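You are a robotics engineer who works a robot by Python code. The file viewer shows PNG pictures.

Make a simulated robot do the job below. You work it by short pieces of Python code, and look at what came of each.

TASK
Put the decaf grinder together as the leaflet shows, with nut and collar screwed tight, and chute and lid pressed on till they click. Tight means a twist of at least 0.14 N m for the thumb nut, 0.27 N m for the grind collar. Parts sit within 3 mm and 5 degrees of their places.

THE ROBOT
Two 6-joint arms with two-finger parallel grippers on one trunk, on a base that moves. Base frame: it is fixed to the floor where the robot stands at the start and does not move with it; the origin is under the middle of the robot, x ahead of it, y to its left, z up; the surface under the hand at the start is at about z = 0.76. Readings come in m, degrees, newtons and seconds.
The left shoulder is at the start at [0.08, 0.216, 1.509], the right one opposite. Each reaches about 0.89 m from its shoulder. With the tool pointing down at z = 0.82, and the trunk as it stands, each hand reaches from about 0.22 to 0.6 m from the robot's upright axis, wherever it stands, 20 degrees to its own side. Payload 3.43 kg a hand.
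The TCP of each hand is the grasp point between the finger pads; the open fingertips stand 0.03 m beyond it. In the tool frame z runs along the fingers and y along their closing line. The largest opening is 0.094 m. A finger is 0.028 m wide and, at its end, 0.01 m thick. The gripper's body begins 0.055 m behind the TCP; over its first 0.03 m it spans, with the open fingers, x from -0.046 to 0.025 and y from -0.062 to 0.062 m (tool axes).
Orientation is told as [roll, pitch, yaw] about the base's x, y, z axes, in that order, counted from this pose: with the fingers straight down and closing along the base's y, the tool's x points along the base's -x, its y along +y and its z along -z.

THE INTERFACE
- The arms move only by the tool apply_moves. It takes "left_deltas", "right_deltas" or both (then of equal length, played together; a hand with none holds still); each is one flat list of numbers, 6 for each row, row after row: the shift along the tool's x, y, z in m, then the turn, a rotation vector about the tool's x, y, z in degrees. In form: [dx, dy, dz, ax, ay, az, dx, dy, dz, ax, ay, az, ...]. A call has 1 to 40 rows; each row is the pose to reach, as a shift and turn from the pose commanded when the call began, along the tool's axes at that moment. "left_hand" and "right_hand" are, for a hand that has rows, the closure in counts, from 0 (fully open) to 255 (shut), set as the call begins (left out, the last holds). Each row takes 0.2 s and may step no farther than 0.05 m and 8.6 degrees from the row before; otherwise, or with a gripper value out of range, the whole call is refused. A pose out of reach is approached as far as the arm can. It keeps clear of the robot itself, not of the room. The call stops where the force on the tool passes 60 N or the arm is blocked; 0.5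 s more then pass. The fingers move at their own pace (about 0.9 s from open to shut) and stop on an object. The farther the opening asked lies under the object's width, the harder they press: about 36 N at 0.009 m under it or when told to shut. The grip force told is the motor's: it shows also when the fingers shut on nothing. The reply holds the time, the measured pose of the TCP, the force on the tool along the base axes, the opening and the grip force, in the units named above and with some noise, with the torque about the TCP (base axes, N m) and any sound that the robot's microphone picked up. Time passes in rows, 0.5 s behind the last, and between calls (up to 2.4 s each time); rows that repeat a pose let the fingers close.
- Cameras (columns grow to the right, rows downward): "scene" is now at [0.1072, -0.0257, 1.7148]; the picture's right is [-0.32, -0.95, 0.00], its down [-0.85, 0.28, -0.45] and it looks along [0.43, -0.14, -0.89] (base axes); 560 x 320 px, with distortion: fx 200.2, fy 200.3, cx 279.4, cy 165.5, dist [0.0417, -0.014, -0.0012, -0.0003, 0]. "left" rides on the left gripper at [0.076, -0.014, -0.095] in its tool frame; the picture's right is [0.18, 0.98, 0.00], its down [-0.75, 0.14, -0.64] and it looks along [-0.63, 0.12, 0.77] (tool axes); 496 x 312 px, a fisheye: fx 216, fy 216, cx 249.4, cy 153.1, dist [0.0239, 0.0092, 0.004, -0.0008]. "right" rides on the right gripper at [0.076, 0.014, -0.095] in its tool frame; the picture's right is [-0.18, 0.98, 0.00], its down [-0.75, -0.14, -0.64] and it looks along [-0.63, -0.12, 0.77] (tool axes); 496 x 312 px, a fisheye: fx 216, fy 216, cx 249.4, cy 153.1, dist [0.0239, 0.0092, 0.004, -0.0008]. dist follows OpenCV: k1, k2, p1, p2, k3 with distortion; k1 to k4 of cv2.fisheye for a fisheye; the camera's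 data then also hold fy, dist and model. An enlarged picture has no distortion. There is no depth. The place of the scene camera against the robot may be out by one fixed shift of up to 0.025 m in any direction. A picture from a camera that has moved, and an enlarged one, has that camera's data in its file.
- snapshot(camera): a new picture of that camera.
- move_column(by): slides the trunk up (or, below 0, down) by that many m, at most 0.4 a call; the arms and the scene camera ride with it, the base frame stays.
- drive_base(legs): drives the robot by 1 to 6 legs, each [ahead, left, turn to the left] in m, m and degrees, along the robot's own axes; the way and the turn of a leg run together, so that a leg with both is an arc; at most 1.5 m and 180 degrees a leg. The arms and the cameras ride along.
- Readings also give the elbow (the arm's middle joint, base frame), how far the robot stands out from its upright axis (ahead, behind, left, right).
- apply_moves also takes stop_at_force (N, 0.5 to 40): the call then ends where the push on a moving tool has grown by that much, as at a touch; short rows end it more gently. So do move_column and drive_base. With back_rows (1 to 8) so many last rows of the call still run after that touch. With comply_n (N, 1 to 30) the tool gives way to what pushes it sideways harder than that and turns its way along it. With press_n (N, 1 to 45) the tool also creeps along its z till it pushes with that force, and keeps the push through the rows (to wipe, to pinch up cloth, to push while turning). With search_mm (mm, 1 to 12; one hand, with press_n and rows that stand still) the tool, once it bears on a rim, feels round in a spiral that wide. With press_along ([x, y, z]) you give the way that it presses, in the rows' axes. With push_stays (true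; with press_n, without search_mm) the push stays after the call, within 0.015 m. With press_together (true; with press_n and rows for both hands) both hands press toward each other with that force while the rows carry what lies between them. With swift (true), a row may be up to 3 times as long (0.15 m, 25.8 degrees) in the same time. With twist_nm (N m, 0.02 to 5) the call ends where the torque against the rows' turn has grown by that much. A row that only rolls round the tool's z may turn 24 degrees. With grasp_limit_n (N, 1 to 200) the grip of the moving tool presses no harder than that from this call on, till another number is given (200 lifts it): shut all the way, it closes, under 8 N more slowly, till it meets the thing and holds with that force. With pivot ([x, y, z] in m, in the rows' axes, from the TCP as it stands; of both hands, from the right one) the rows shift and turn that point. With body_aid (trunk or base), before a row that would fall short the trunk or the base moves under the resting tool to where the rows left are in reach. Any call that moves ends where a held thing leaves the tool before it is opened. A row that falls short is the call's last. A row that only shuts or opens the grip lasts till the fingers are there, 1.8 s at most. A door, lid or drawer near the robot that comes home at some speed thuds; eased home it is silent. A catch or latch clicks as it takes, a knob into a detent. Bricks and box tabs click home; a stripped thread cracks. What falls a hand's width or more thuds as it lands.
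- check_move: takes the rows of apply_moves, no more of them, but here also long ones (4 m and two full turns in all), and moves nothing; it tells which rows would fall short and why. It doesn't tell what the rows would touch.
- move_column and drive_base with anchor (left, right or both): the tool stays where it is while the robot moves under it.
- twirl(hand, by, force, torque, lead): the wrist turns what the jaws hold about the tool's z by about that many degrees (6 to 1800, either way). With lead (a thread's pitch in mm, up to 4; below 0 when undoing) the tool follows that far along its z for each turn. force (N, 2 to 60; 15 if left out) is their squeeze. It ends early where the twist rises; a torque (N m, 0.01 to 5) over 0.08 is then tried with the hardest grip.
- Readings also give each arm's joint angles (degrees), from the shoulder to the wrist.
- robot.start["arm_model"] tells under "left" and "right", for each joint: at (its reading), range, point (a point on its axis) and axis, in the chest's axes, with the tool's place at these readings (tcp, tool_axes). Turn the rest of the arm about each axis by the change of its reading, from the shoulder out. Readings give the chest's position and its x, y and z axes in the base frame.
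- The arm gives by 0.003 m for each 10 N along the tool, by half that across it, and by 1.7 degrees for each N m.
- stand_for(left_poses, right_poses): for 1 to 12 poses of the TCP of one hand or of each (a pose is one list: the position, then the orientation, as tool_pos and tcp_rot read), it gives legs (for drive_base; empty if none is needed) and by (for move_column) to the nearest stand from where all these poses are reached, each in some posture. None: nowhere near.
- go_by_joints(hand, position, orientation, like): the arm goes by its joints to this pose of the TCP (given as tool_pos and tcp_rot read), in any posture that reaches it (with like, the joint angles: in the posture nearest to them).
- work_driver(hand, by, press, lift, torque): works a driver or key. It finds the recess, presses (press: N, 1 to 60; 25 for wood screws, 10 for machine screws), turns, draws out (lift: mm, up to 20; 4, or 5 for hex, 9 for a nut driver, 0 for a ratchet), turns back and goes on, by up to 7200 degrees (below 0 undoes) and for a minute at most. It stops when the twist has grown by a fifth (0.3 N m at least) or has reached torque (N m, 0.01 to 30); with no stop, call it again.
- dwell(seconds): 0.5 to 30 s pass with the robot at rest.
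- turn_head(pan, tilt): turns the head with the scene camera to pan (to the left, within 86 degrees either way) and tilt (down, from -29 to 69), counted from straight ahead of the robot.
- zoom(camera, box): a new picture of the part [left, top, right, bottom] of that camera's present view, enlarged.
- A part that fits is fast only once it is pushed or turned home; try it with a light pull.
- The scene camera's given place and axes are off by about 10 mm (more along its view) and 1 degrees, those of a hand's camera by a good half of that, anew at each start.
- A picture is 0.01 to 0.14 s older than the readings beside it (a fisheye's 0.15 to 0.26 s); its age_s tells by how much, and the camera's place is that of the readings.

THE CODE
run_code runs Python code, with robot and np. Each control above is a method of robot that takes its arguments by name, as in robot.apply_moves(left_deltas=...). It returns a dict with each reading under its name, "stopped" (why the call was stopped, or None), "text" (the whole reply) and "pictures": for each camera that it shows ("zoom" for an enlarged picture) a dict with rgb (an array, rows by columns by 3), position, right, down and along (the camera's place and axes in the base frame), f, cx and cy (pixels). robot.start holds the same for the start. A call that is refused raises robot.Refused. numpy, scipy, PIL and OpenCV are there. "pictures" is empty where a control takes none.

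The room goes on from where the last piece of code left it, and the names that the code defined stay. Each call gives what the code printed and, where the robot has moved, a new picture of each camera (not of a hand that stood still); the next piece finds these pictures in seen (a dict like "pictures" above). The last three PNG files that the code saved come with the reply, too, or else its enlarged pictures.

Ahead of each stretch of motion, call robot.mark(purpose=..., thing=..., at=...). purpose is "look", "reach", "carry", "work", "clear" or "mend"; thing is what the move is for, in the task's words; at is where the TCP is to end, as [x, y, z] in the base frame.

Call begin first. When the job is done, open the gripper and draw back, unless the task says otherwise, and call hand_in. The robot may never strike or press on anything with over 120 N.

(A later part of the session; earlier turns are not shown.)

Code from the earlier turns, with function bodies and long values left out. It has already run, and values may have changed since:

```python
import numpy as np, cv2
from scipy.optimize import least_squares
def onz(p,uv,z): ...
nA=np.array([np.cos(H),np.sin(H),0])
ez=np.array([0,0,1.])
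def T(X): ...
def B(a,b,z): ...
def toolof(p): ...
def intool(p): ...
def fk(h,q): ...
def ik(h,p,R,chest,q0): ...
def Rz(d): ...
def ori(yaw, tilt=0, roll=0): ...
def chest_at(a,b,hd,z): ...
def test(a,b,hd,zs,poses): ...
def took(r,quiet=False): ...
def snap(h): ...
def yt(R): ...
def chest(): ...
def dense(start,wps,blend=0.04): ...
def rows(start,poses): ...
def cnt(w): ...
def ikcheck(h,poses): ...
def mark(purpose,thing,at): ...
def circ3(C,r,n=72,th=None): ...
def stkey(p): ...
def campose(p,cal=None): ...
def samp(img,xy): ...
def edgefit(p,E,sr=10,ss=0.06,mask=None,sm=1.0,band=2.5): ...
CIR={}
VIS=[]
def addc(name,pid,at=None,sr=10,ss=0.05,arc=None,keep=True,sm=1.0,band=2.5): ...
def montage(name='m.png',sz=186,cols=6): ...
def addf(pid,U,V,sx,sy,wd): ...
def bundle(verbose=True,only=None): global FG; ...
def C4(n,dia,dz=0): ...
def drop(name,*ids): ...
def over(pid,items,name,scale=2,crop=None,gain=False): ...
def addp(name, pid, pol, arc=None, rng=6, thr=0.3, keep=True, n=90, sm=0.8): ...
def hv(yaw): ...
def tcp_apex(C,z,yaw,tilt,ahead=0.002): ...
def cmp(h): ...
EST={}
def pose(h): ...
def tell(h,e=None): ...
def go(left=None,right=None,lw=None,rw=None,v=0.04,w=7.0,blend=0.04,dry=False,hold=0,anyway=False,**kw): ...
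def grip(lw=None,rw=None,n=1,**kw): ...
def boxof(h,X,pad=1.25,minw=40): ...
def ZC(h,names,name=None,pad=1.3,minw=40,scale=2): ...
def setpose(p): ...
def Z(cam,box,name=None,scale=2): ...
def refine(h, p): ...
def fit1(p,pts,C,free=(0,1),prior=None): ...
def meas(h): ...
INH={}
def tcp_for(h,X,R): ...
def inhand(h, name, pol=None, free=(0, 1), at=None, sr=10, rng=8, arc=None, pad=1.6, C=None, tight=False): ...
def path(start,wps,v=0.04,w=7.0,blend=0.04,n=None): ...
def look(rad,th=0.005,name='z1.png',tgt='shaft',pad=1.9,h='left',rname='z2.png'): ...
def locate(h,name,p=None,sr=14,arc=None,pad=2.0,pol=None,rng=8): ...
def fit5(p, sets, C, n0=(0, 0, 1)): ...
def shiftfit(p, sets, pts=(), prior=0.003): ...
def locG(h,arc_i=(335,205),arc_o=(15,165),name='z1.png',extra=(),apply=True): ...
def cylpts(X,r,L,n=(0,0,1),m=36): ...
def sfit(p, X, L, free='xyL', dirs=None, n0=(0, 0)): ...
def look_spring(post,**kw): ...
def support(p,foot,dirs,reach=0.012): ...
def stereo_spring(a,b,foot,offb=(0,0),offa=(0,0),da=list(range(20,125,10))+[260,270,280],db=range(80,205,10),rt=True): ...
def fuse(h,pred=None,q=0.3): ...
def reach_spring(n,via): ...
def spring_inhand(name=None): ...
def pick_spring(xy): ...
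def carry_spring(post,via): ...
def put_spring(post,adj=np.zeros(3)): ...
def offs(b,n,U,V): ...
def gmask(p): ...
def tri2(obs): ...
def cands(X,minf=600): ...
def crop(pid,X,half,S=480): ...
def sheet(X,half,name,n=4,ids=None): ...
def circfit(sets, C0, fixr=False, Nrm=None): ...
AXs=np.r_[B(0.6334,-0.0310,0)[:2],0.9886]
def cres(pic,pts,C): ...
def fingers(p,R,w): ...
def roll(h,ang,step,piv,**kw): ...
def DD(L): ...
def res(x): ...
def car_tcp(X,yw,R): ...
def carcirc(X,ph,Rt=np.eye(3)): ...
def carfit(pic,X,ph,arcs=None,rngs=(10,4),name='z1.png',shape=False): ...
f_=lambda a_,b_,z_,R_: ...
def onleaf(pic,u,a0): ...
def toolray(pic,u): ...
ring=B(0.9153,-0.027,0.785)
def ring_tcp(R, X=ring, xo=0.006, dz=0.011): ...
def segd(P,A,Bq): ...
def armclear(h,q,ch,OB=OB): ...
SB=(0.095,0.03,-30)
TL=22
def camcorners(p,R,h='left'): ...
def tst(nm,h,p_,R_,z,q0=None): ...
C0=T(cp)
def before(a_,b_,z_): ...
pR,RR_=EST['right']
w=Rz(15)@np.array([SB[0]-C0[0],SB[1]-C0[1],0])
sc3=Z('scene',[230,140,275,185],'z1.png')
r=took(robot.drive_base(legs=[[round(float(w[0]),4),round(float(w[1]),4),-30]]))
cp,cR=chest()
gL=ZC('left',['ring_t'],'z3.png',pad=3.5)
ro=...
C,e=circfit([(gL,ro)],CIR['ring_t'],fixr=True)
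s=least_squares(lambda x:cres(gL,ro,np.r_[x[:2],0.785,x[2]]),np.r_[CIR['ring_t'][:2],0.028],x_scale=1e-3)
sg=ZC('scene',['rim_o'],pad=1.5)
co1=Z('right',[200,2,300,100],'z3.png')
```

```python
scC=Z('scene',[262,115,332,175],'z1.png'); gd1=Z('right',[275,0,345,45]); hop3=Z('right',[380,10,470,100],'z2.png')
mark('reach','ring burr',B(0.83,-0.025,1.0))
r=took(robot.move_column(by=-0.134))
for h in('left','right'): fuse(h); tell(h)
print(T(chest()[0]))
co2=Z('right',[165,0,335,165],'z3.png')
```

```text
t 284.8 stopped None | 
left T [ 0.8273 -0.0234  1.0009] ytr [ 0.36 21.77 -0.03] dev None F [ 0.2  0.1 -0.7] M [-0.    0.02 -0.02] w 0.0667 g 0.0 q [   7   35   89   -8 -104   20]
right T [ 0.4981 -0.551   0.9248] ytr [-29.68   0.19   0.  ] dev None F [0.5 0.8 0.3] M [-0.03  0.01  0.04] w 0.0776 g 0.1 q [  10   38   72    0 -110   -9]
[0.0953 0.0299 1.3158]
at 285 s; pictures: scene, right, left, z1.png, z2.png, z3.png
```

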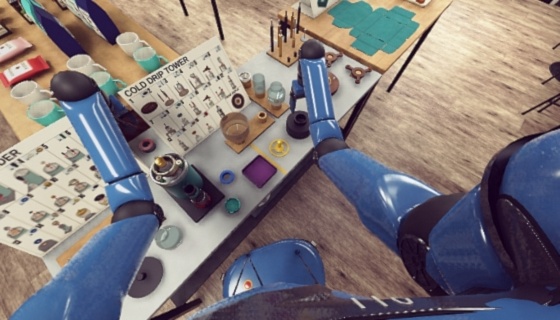

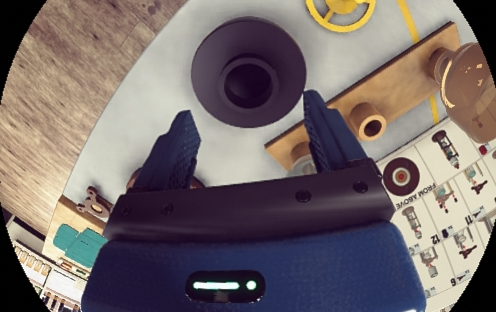

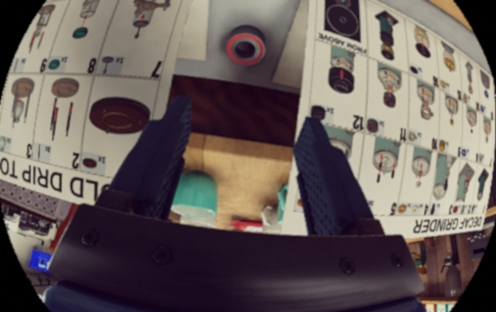

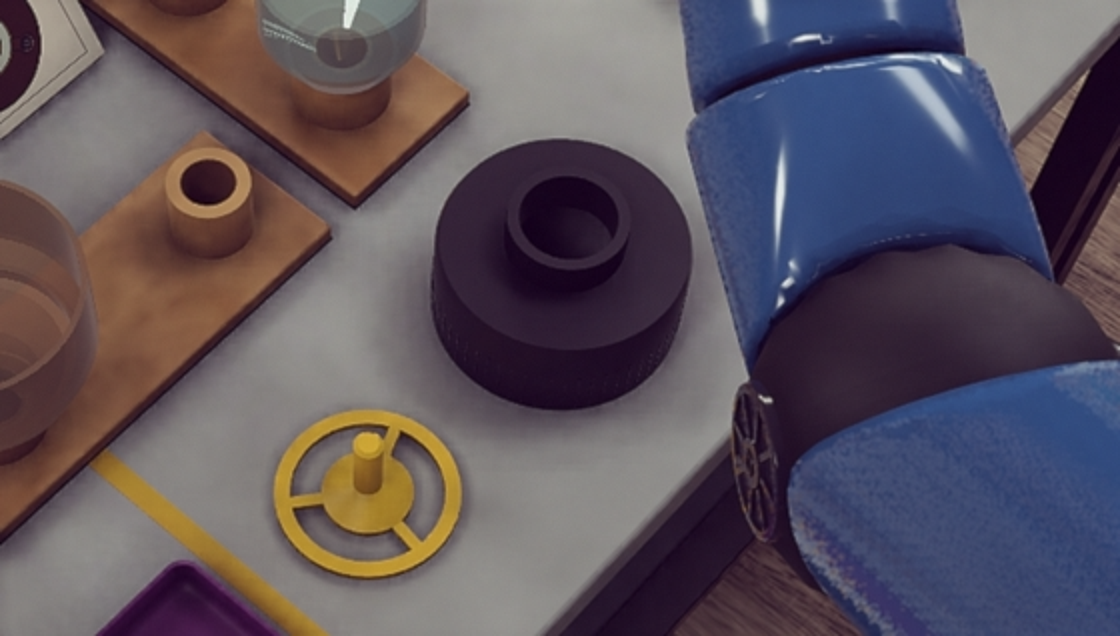

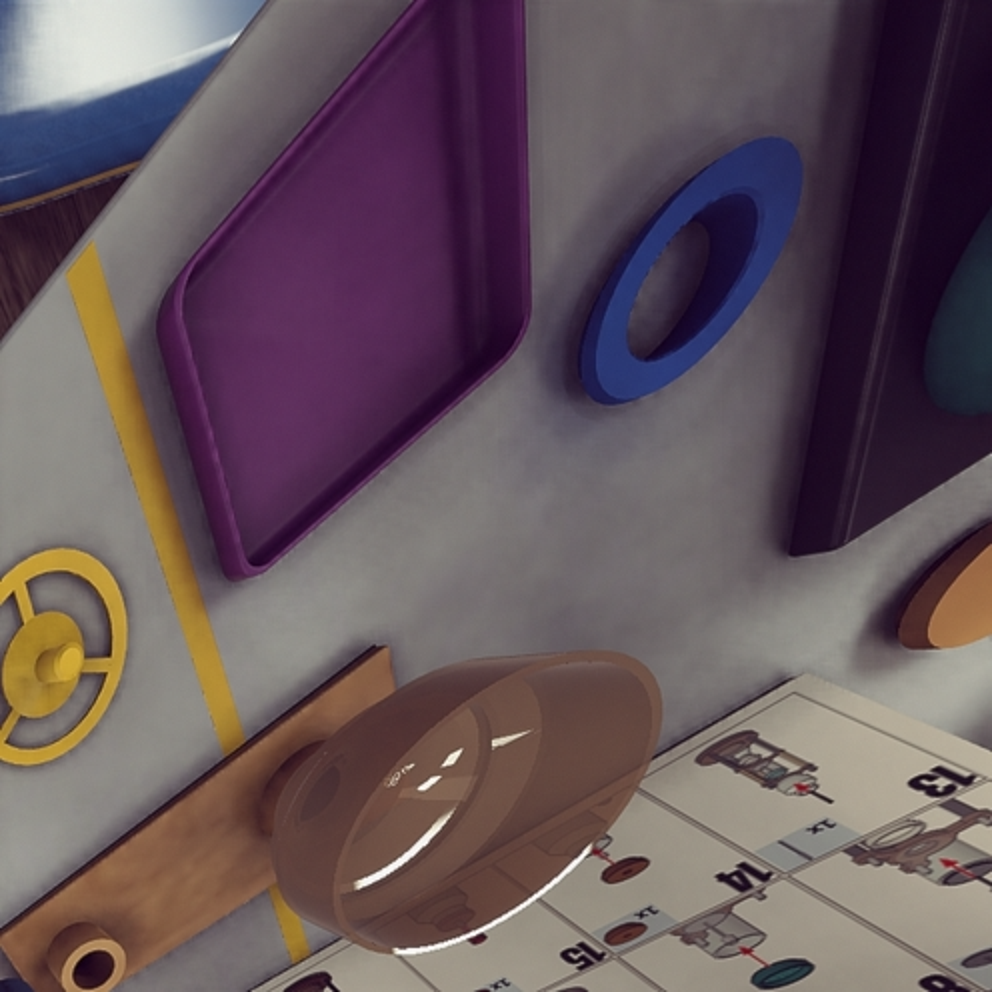

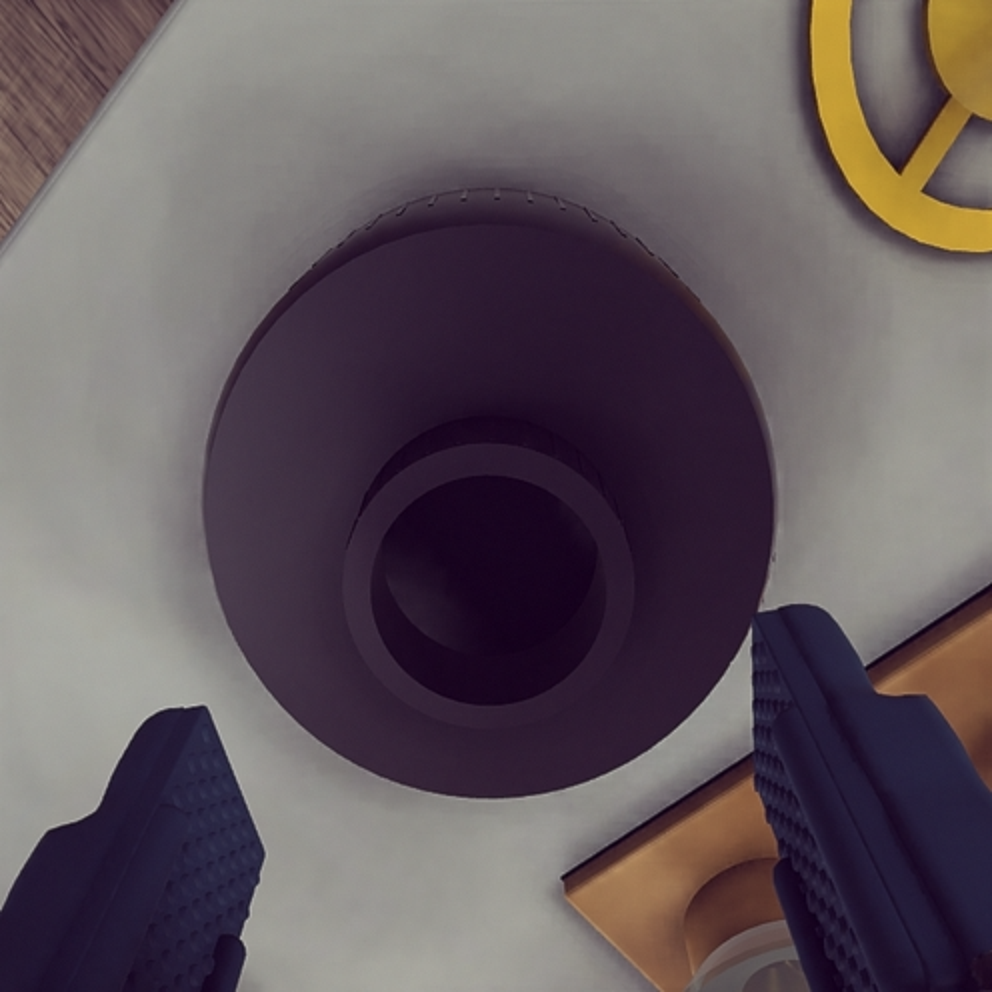

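```python
pl1=DD([(174,520),(190,410),(240,312),(320,232),(410,190),(495,179),(580,193),(670,240),(745,315),(795,415),(811,525),(795,645),(745,750),(670,822),(580,868),(490,880),(400,865),(310,818),(235,735),(190,635)])
nk1=DD([(333,590),(350,510),(410,440),(490,414),(575,438),(635,510),(654,595),(632,680),(575,740),(490,763),(410,738),(352,672)])
ni1=DD([(362,592),(380,520),(430,469),(492,451),(555,469),(605,525),(622,595),(603,665),(553,716),(490,733),(428,715),(380,662)])
pl2=DD([(205,500),(222,405),(280,308),(370,245),(485,223),(600,247),(695,312),(755,405),(773,510),(735,660),(680,730),(590,783),(490,798),(390,781),(300,727),(235,640)])
nk2=DD([(343,585),(362,515),(418,460),(490,442),(562,461),(615,515),(635,588),(615,655),(560,708),(488,726),(415,707),(362,655)])
ni2=DD([(371,590),(387,532),(432,489),(490,475),(550,490),(592,535),(607,592),(590,648),(548,691),(488,706),(430,690),(387,648)])
pl3=DD([(434,245),(450,196),(495,156),(560,140),(625,155),(675,198),(692,252),(675,303),(625,340),(565,350),(500,335),(452,297)])
nk3=DD([(508,218),(525,183),(568,167),(612,182),(631,220),(612,257),(570,270),(527,256)])
bt3=DD([(435,325),(460,368),(505,398),(560,409),(615,398),(655,372),(678,335)])
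def res(x):
    cx,cy,r1,z1,r2,z2,r3,r4=x[:8]; d1=np.r_[x[8:11],0]; d3=np.r_[x[11:14],0]
    P1=np.r_[cx,cy,z1,r1]; N=np.r_[cx,cy,z2,r2]; I=np.r_[cx,cy,z2,r3]; Bt=np.r_[cx,cy,0.76,r4]
    return np.concatenate([cres(co1,pl1,P1+d1),cres(co1,nk1,N+d1),cres(co1,ni1,I+d1),cres(co2,pl2,P1),cres(co2,nk2,N),cres(co2,ni2,I),cres(scC,pl3,P1+d3),cres(scC,nk3,N+d3),cres(scC,bt3,Bt+d3),x[8:11]/0.0007,x[11:14]/0.002,[(r4-r1-0.0005)/0.0005]])
c_=B(0.495,-0.555,0)
s=least_squares(res,np.r_[c_[:2],0.061,0.81,0.027,0.83,0.022,0.062,np.zeros(6)],x_scale=1e-3,loss='soft_l1'); x=s.x; print(T(np.r_[x[:2],0]),x[2:].round(4),np.std(s.fun)); COL=x[:8].copy()
over(co2['id'],[circ3(np.r_[x[:2],x[3]],x[2]),circ3(np.r_[x[:2],x[5]],x[4]),circ3(np.r_[x[:2],0.76],x[7]),circ3(np.r_[x[:2],x[3]],x[4])],'z1.png',gain=1.8)
gL2=Z('left',[160,0,330,130],'z2.png')
```

```text
[ 0.4988 -0.5522  0.    ] [ 0.0607  0.8139  0.0292  0.8338  0.0237  0.0613  0.0035  0.0007 -0.0001 -0.0036 -0.0026  0.0002] 0.8213765980645491
at 285 s; pictures: z1.png, z2.png
```

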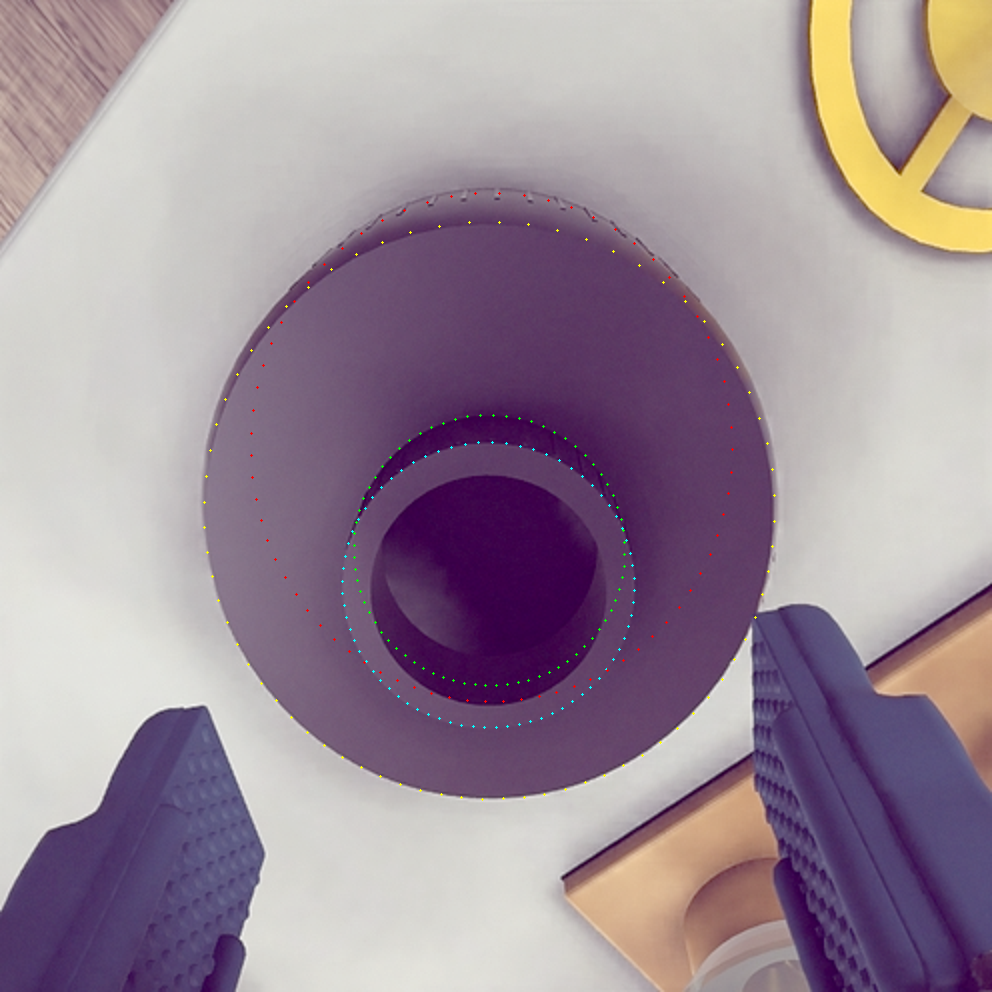

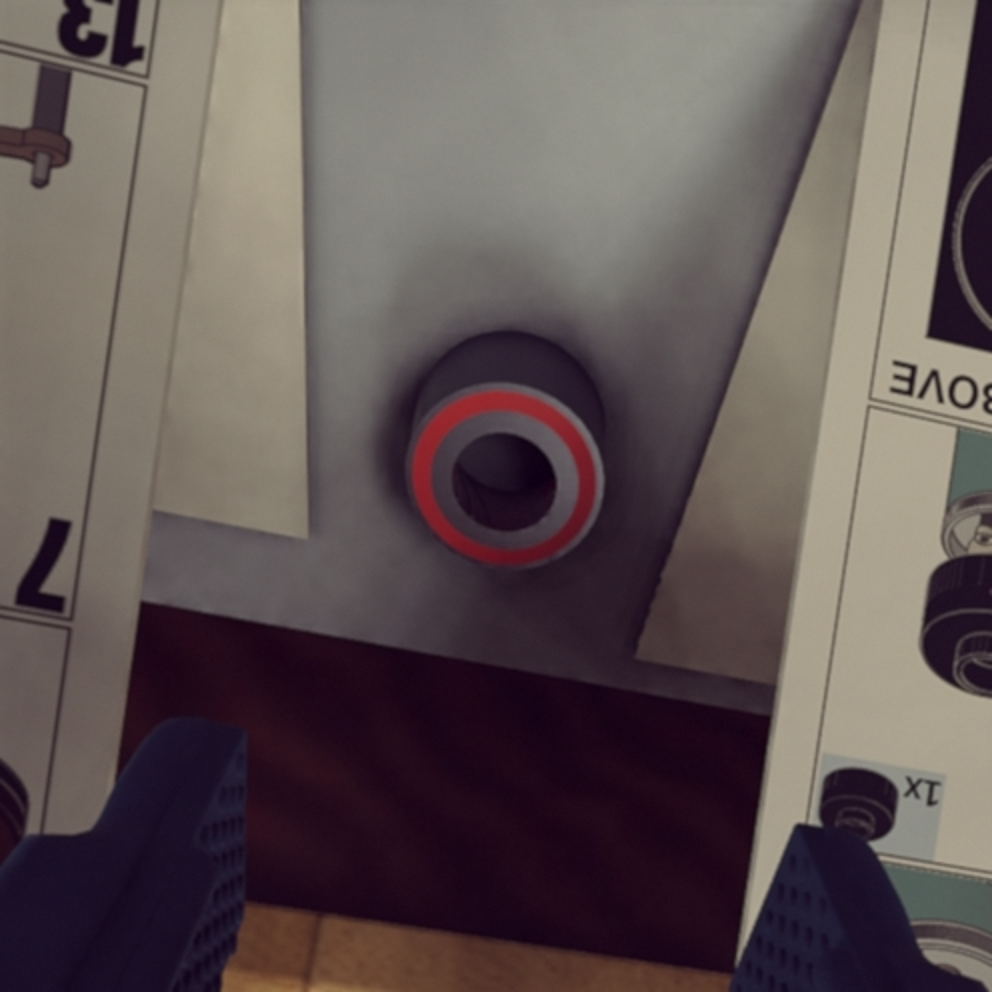

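```python
for nm,u in [('Rflap back',(307,538)),('Rflap',(300,5)),('Lflap back',(635,657)),('Lflap',(858,5))]:
    print(nm,T(np.ravel(onz(gL2,DD([u]),0.76))))
for u in [(222,5),(155,510),(118,770)]: print('R panel',onleaf(gL2,u,0.777))
for u in [(880,5),(800,560),(737,960)]: print('L panel',onleaf(gL2,u,0.798))
CIR['tmp']=np.r_[ring,0.028]; ro=DD([(405,470),(415,430),(450,395),(505,381),(560,397),(595,435),(604,480),(592,525),(555,560),(505,571),(455,557),(418,520)])
C,e=circfit([(gL2,ro)],CIR['ring_t'],fixr=True); print('ring free z',T(C[:3]),e); ringN=C.copy()
Rr0=ori(0.3,TL,0); print(T(EST['left'][0]))
```

```text
Rflap back [ 0.9618 -0.0873  0.76  ]
Rflap [ 0.8279 -0.0878  0.76  ]
Lflap back [0.9844 0.0323 0.76  ]
Lflap [0.8039 0.0296 0.76  ]
R panel [ 0.8084 -0.089   0.8268]
R panel [ 0.8461 -0.086   0.907 ]
R panel [ 0.8645 -0.085   0.9462]
L panel [0.8012 0.0325 0.7669]
L panel [0.8525 0.0299 0.8759]
L panel [0.8868 0.0271 0.949 ]
ring free z [ 0.9069 -0.0269  0.7912] 0.6649548685552261
[ 0.8273 -0.0234  1.0009]
at 285 s; pictures: none, as the robot has not moved
```

```python
EST['left']=(EST['left'][0]+0.003*nA,EST['left'][1])
colc=np.r_[COL[:2],0]; Rcol=ori(-30,0,0)
mark('reach','ring burr',B(0.888,-0.028,0.915))
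r=go(left=[(B(0.872,-0.028,0.96),Rr0,0.03),(B(0.888,-0.028,0.915),Rr0)],right=[(colc+0.872*ez,Rcol)],v=0.025,hold=2)
gL3=Z('left',[110,0,390,250],'z1.png')
CIR['neck']=np.r_[COL[:2],COL[5],COL[4]]; co3=ZC('right',['neck'],'z2.png',pad=2.3)
s4=Z('scene',[90,95,200,205],'z3.png')
```

```text
t 286.7 stopped None | left joints allow a turn about the tool's z of: [190.0, -150.0] ; right joints allow a turn about the tool's z of: [180.0, -160.0]
left T [ 0.8877 -0.0281  0.9148] ytr [ 0.32 21.93 -0.03] dev [-1.3 -0.6 -0.8] F [0.2 0.5 0.1] M [0.02 0.01 0.02] w 0.0667 g 0.1 q [  8  40  64  -8 -84  21]
right T [ 0.4989 -0.5521  0.8722] ytr [-30.09   0.01  -0.01] dev [0.8 1.  1.4] F [-0.4  1.  -0.2] M [ 0.02 -0.01 -0.01] w 0.0776 g 0.1 q [   9   37   65    0 -102   -8]
pic 238 right [159.  20. 334. 196.] f 508.2
at 287 s; pictures: scene, right, left, z1.png, z2.png, z3.png
```

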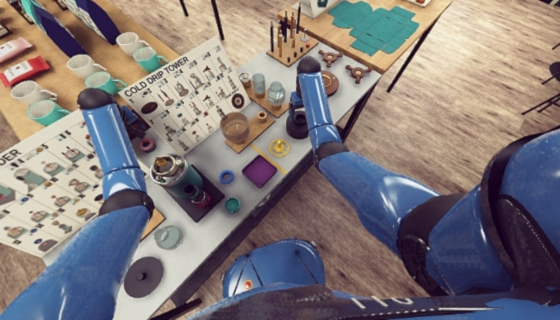

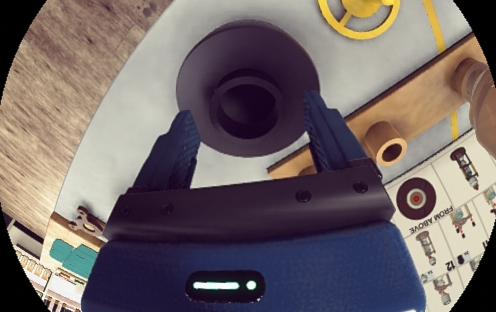

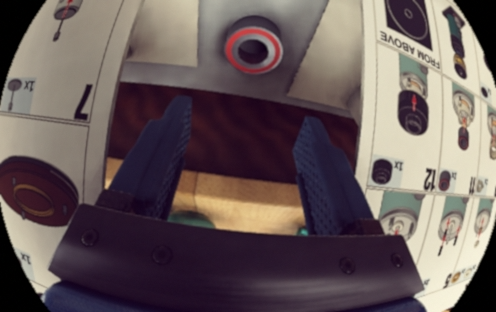

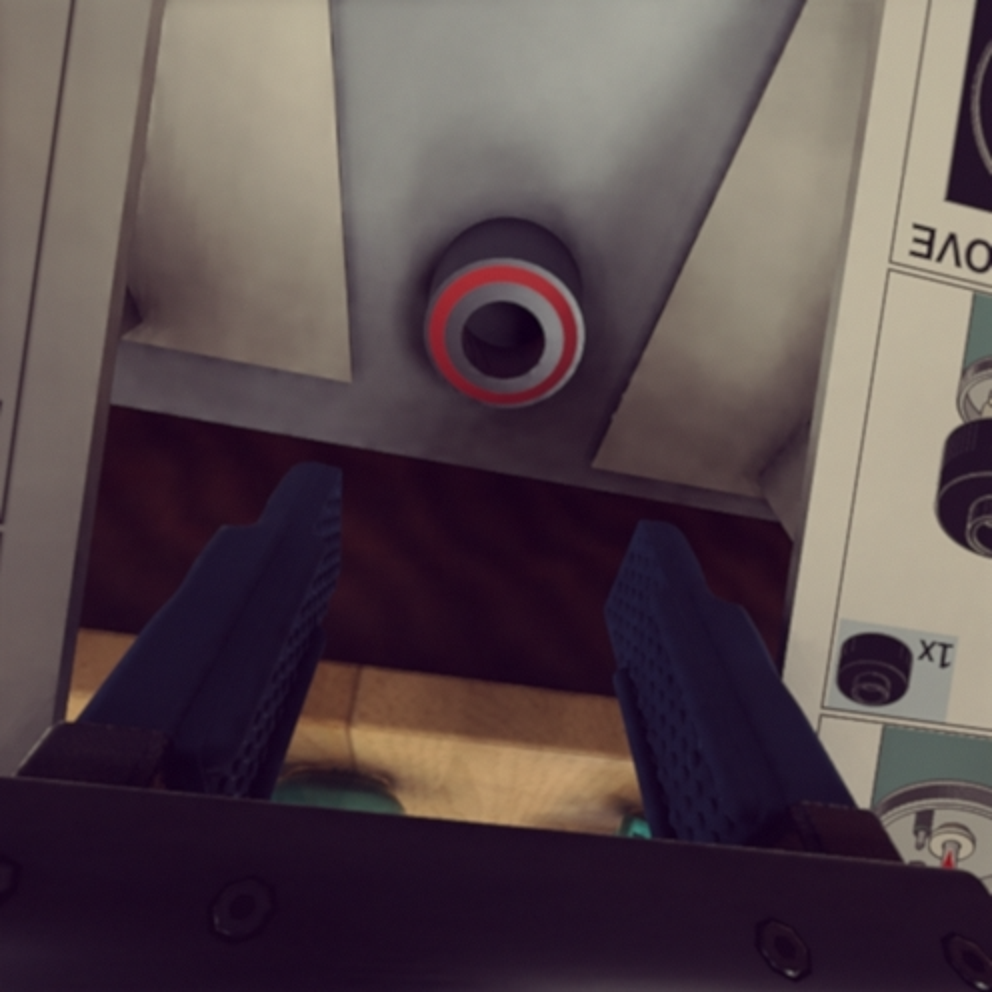

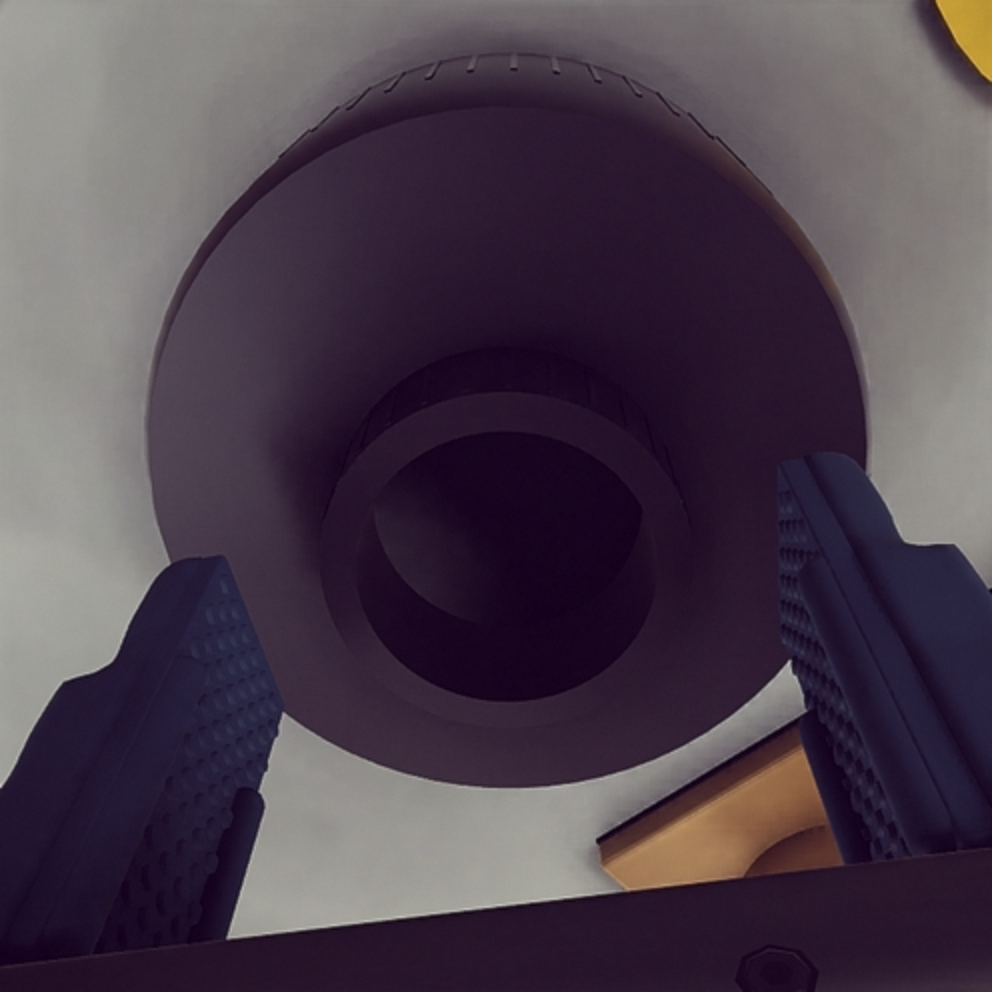

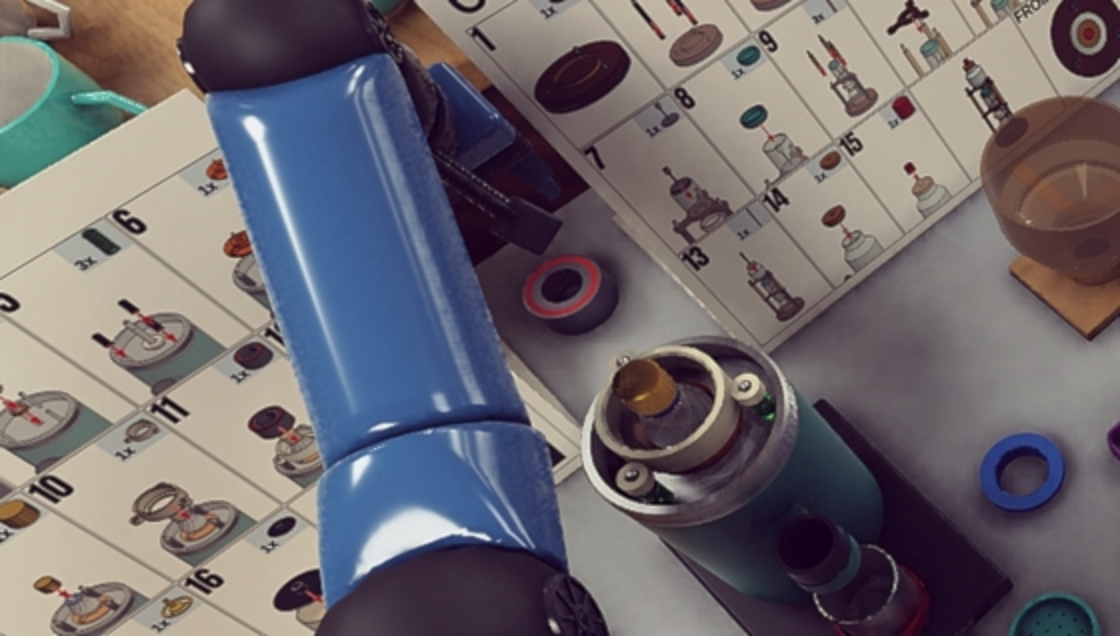

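```python
for nm,u in [('Rflap back',(350,381)),('Rflap',(329,5)),('Lflap back',(591,466)),('Lflap',(803,5))]:
    print(nm,T(np.ravel(onz(gL3,DD([u]),0.76))))
for u in [(160,5),(110,400),(68,715)]: print('R panel',onleaf(gL3,u,0.777+0.003))
for u in [(885,5),(820,400),(783,680)]: print('L panel',onleaf(gL3,u,0.798))
CIR['ring_t']=np.r_[B(0.913,-0.027,0.785),0.028]
a=ZC('left',['ring_t'],pad=2.0)
CIR['red_o']=np.r_[CIR['ring_t'][:3],0.0262]
c,c2=locate('left','ring_t',p=a)
over(a['id'],[circ3(c2,0.028),circ3(np.r_[c2[:2],c2[2]-0.025],0.028)],'z1.png')
# collar
pl4=DD([(152,430),(170,320),(235,220),(340,147),(500,106),(640,131),(760,200),(835,300),(866,420),(790,655),(700,735),(600,778),(510,788),(400,772),(290,717),(160,520)])
nk4=DD([(321,565),(345,485),(410,420),(505,392),(600,416),(665,475),(692,560),(340,640),(410,705),(500,726),(600,706)])
ni4=DD([(357,572),(378,500),(430,451),(505,432),(580,449),(632,497),(657,570),(638,635),(585,685),(505,702),(425,683),(375,635)])
def res(x):
    cx,cy,r1,z1,r2,z2,r3=x[:7]; d1=np.r_[x[7:10],0]; P1=np.r_[cx,cy,z1,r1]; N=np.r_[cx,cy,z2,r2]; I=np.r_[cx,cy,z2,r3]
    return np.concatenate([cres(co3,pl4,P1),cres(co3,nk4,N),cres(co3,ni4,I),cres(co2,pl2,P1+d1),cres(co2,nk2,N+d1),cres(co2,ni2,I+d1),x[7:10]/0.0004,[(r1-0.0607)/0.0004]])
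s=least_squares(res,np.r_[COL[:7],0,0,0],x_scale=1e-3,loss='soft_l1'); x=s.x; print(T(np.r_[x[:2],0]),x[2:].round(4),np.std(s.fun)); COL[:7]=x[:7]
over(co3['id'],[circ3(np.r_[x[:2],x[3]],x[2]),circ3(np.r_[x[:2],x[5]],x[4]),circ3(np.r_[x[:2],0.76],0.0613),circ3(np.r_[x[:2],x[3]],x[4])],'z2.png',gain=1.8)
```

```text
Rflap back [ 0.9656 -0.088   0.76  ]
Rflap [ 0.8485 -0.0879  0.76  ]
Lflap back [0.9889 0.0326 0.76  ]
Lflap [0.8249 0.0306 0.76  ]
R panel [ 0.826  -0.0888  0.8579]
R panel [ 0.8499 -0.0856  0.9088]
R panel [ 0.8675 -0.0835  0.9462]
L panel [0.8156 0.0336 0.7975]
L panel [0.8517 0.0279 0.8743]
L panel [0.8748 0.0261 0.9233]
pic 240 left [195.   0. 311. 107.] f 758.1
ring_t seen at [ 0.9144 -0.0265  0.785 ] 1.78 z free [ 0.9124 -0.0269  0.7886] 0.19 n 66
[ 0.4993 -0.5531  0.    ] [ 0.0606  0.8147  0.029   0.8352  0.0236 -0.0005  0.0012 -0.0002] 0.8969956305499879
at 287 s; pictures: z1.png, z2.png
```

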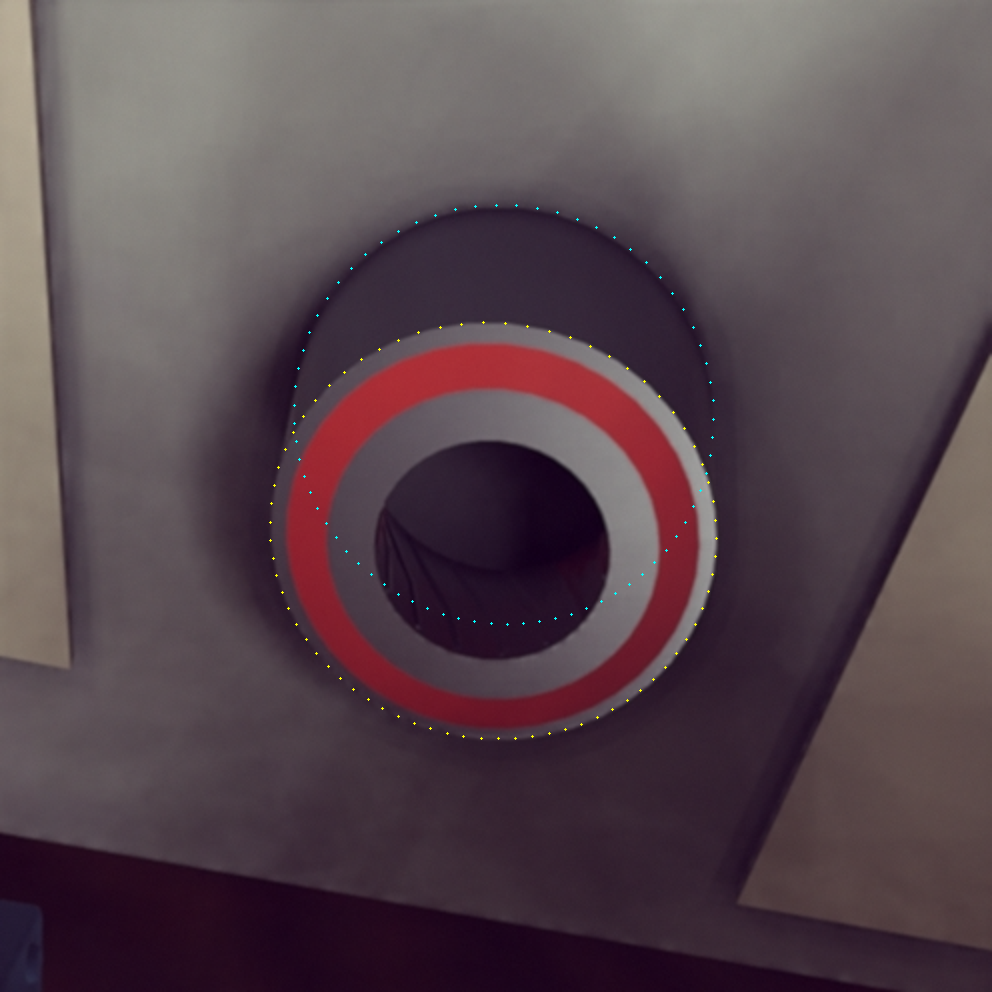

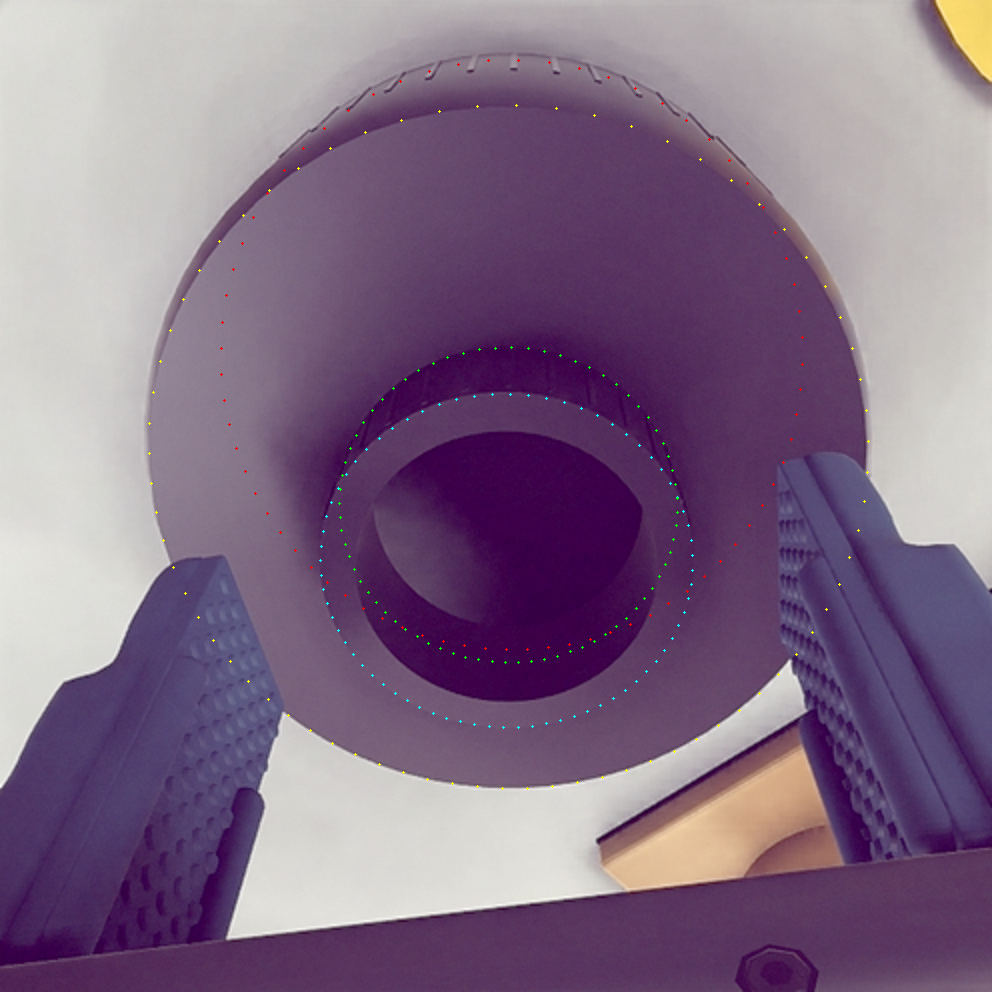

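```python
ringN=c2.copy(); gR=ring_tcp(Rr0,X=ringN[:3])+0.0005*Rr0[:,1]; print(T(gR))
gCol=np.r_[COL[:2],COL[3]+0.002+0.03]
mark('reach','ring burr',gR)
r=go(left=[(gR+0.045*ez-0.004*nA,Rr0,0.02),(gR,Rr0)],right=[(gCol,Rcol)],v=0.02,hold=2)
CIR['ring_t']=ringN.copy(); a=ZC('left',['ring_t'],pad=1.7)
pts=addc('ring_t',a['id'],sr=14,ss=0.03,keep=False); c2,e2=fit1(a,pts,CIR['ring_t'],(0,1,2)); print(T(c2[:3]),e2)
over(a['id'],[circ3(c2,0.028)]+fingers(*EST['left'],0.0667),'z1.png')
CIR['neck']=np.r_[COL[:2],COL[5],COL[4]]; co4=ZC('right',['neck'],pad=2.2)
over(co4['id'],[circ3(np.r_[COL[:2],COL[3]],COL[2]),circ3(CIR['neck'],COL[4]),circ3(CIR['neck'],COL[6])],'z2.png',gain=1.8)
s4=Z('scene',[90,95,200,205],'z3.png')
```

```text
[ 0.9067 -0.0264  0.8076]
t 289.0 stopped None | left joints allow a turn about the tool's z of: [190.0, -140.0] ; right joints allow a turn about the tool's z of: [180.0, -160.0]
left T [ 0.9065 -0.0264  0.8076] ytr [ 0.32 21.96 -0.02] dev [-1.1 -0.1 -0. ] F [-0.5 -0.3 -0.1] M [0.01 0.03 0.  ] w 0.0667 g 0.1 q [  9  48  31  -9 -58  24]
right T [ 0.4993 -0.553   0.8466] ytr [-30.07  -0.     0.04] dev [ 0.2  1.1 -0.1] F [-0.2  0.7  0.6] M [ 0.01 -0.01 -0.05] w 0.0776 g 0.0 q [ 10  36  61   0 -98  -9]
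pic 241 left [164.  46. 328. 210.] f 573.6
[ 0.9118 -0.0282  0.7877] 0.3473006682918923
pic 242 right [149.  31. 343. 225.] f 462.3
at 289 s; pictures: scene, right, left, z1.png, z2.png, z3.png
```

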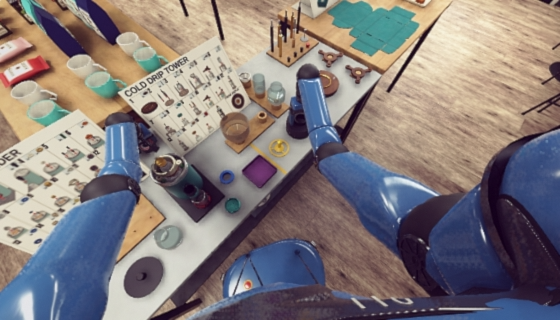

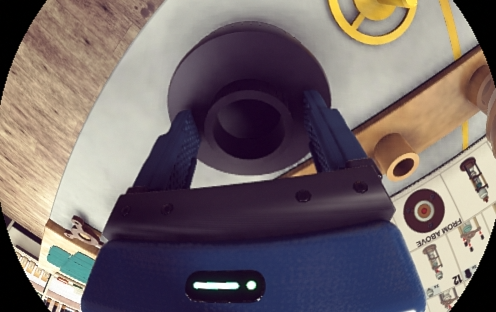

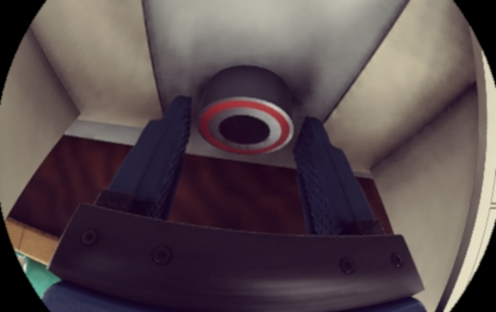

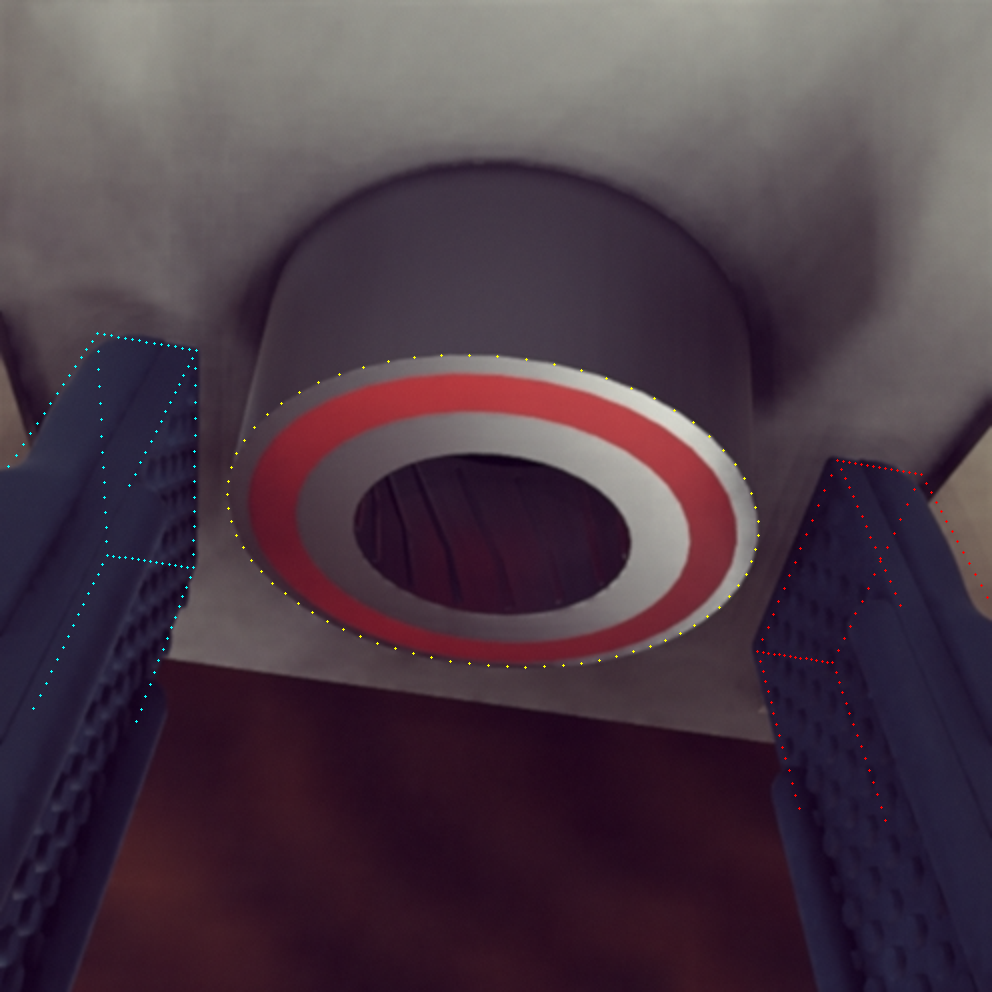

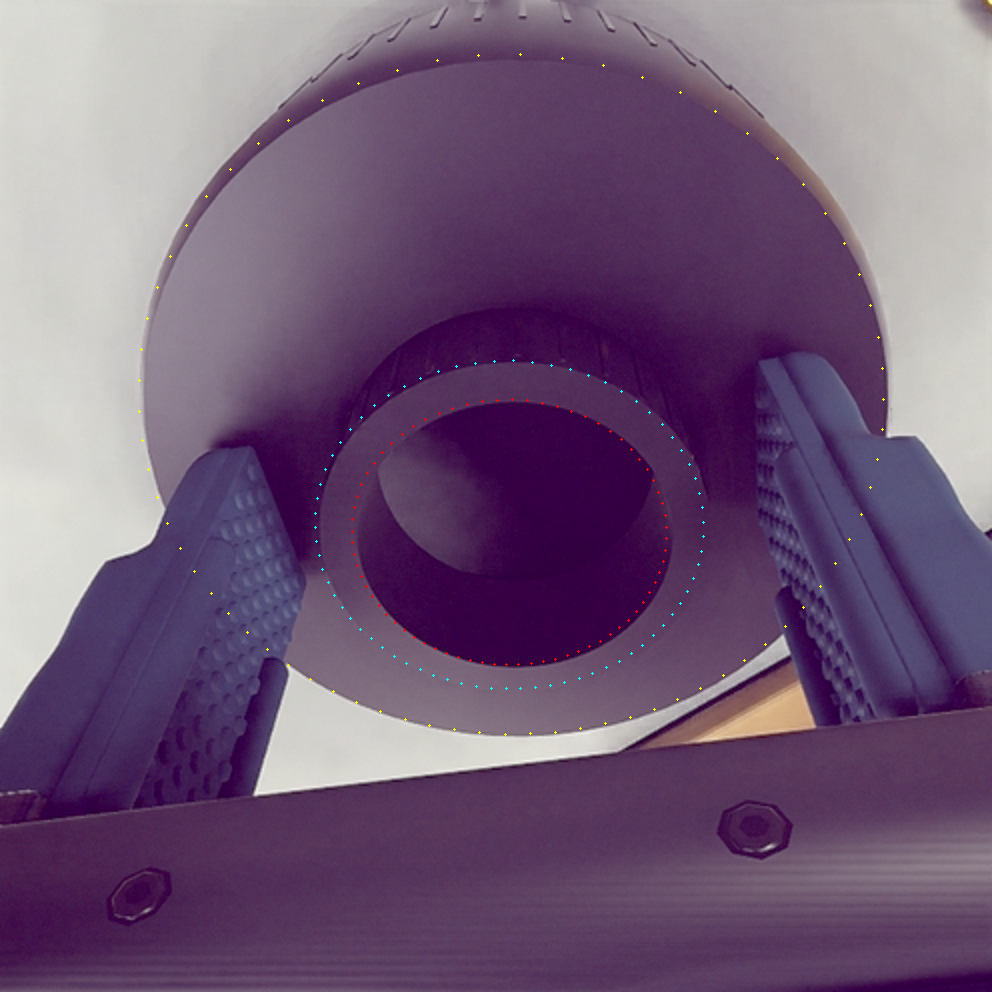

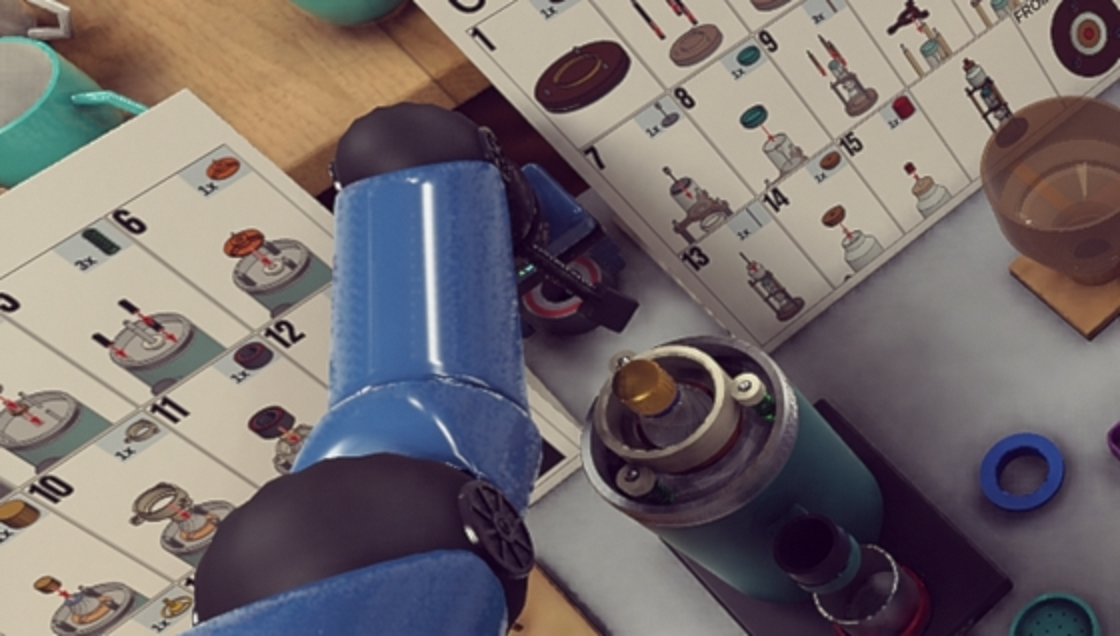

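```python
grip(lw=0.0,rw=0.0,n=2,grasp_limit_n=32)
CIR['ring_t']=c2.copy(); a=ZC('left',['ring_t'],pad=1.7)
pts=addc('ring_t',a['id'],sr=14,ss=0.03,keep=False); c2,e2=fit1(a,pts,CIR['ring_t'],(0,1,2)); print(T(c2[:3]),e2)
p,R=EST['left']; INH['left']=R.T@(c2[:3]-p); print(INH['left'])
over(a['id'],[circ3(c2,0.028)],'z1.png')
co4=ZC('right',['neck'],pad=2.2); VIS.clear()
CIR['neck_i']=np.r_[COL[:2],COL[5],COL[6]]; CIR['plate']=np.r_[COL[:2],COL[3],COL[2]]
def colfit(pic,X,rngs=(8,3),name='z2.png',yaw=-43):
    # X: neck top centre
    for rng in rngs:
        CIR['neck_i']=np.r_[X,COL[6]]; CIR['plate']=np.r_[X-(COL[5]-COL[3])*ez,COL[2]]; CIR['neck']=np.r_[X,COL[4]]; VIS.clear()
        S=[(addp('neck_i',pic['id'],1,None,rng=rng,keep=False),CIR['neck_i'].copy()),(addp('neck',pic['id'],-1,((yaw+130)%360,(yaw+230)%360),rng=rng,keep=False),CIR['neck'].copy()),(addp('plate',pic['id'],1,((yaw-35)%360,(yaw+35)%360),rng=rng,keep=False),CIR['plate'].copy())]
        s=least_squares(lambda d:np.concatenate([cres(pic,np.array(pt),C_+np.r_[d,0]) for pt,C_ in S if len(pt)]),np.zeros(3),x_scale=1e-3,loss='cauchy',f_scale=0.6); X=X+s.x
    VIS.clear(); print('neck top',T(X),[len(s_[0]) for s_ in S],np.median(np.abs(s.fun)).round(2))
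    if name: over(pic['id'],[circ3(X,COL[4]),circ3(X,COL[6]),circ3(X-(COL[5]-COL[3])*ez,COL[2])],name,gain=1.8)
    return X
Xn=colfit(co4,np.r_[COL[:2],COL[5]]); p,R=EST['right']; INH['right']=R.T@(Xn-p); print(INH['right'])
```

```text
t 290.6 stopped None | left joints allow a turn about the tool's z of: [190.0, -140.0] ; right joints allow a turn about the tool's z of: [180.0, -160.0]
left T [ 0.9065 -0.0264  0.8076] ytr [ 0.24 22.01  0.15] dev [-0.2  0.5 -1.2] F [-0.2  0.8  1. ] M [-0.03 -0.07  0.04] w 0.0545 g 31.6 q [  9  47  31  -9 -58  24]
right T [ 0.4994 -0.5529  0.8467] ytr [-29.94  -0.     0.09] dev [0.8 1.8 0.3] F [-0.5  0.1 -0.8] M [-0.08 -0.02  0.01] w 0.0572 g 32.4 q [ 10  37  61   0 -98  -9]
pic 244 left [160.  43. 326. 209.] f 563.1
[ 0.912  -0.0269  0.7879] 0.20728279663155652
[ 0.0023 -0.0006  0.0204]
pic 245 right [148.  31. 341. 224.] f 465.1
neck top [ 0.4989 -0.5523  0.8361] [63, 20, 9] 0.05
[0.0007 0.0002 0.0106]
at 291 s; pictures: scene, right, left, z1.png, z2.png
```

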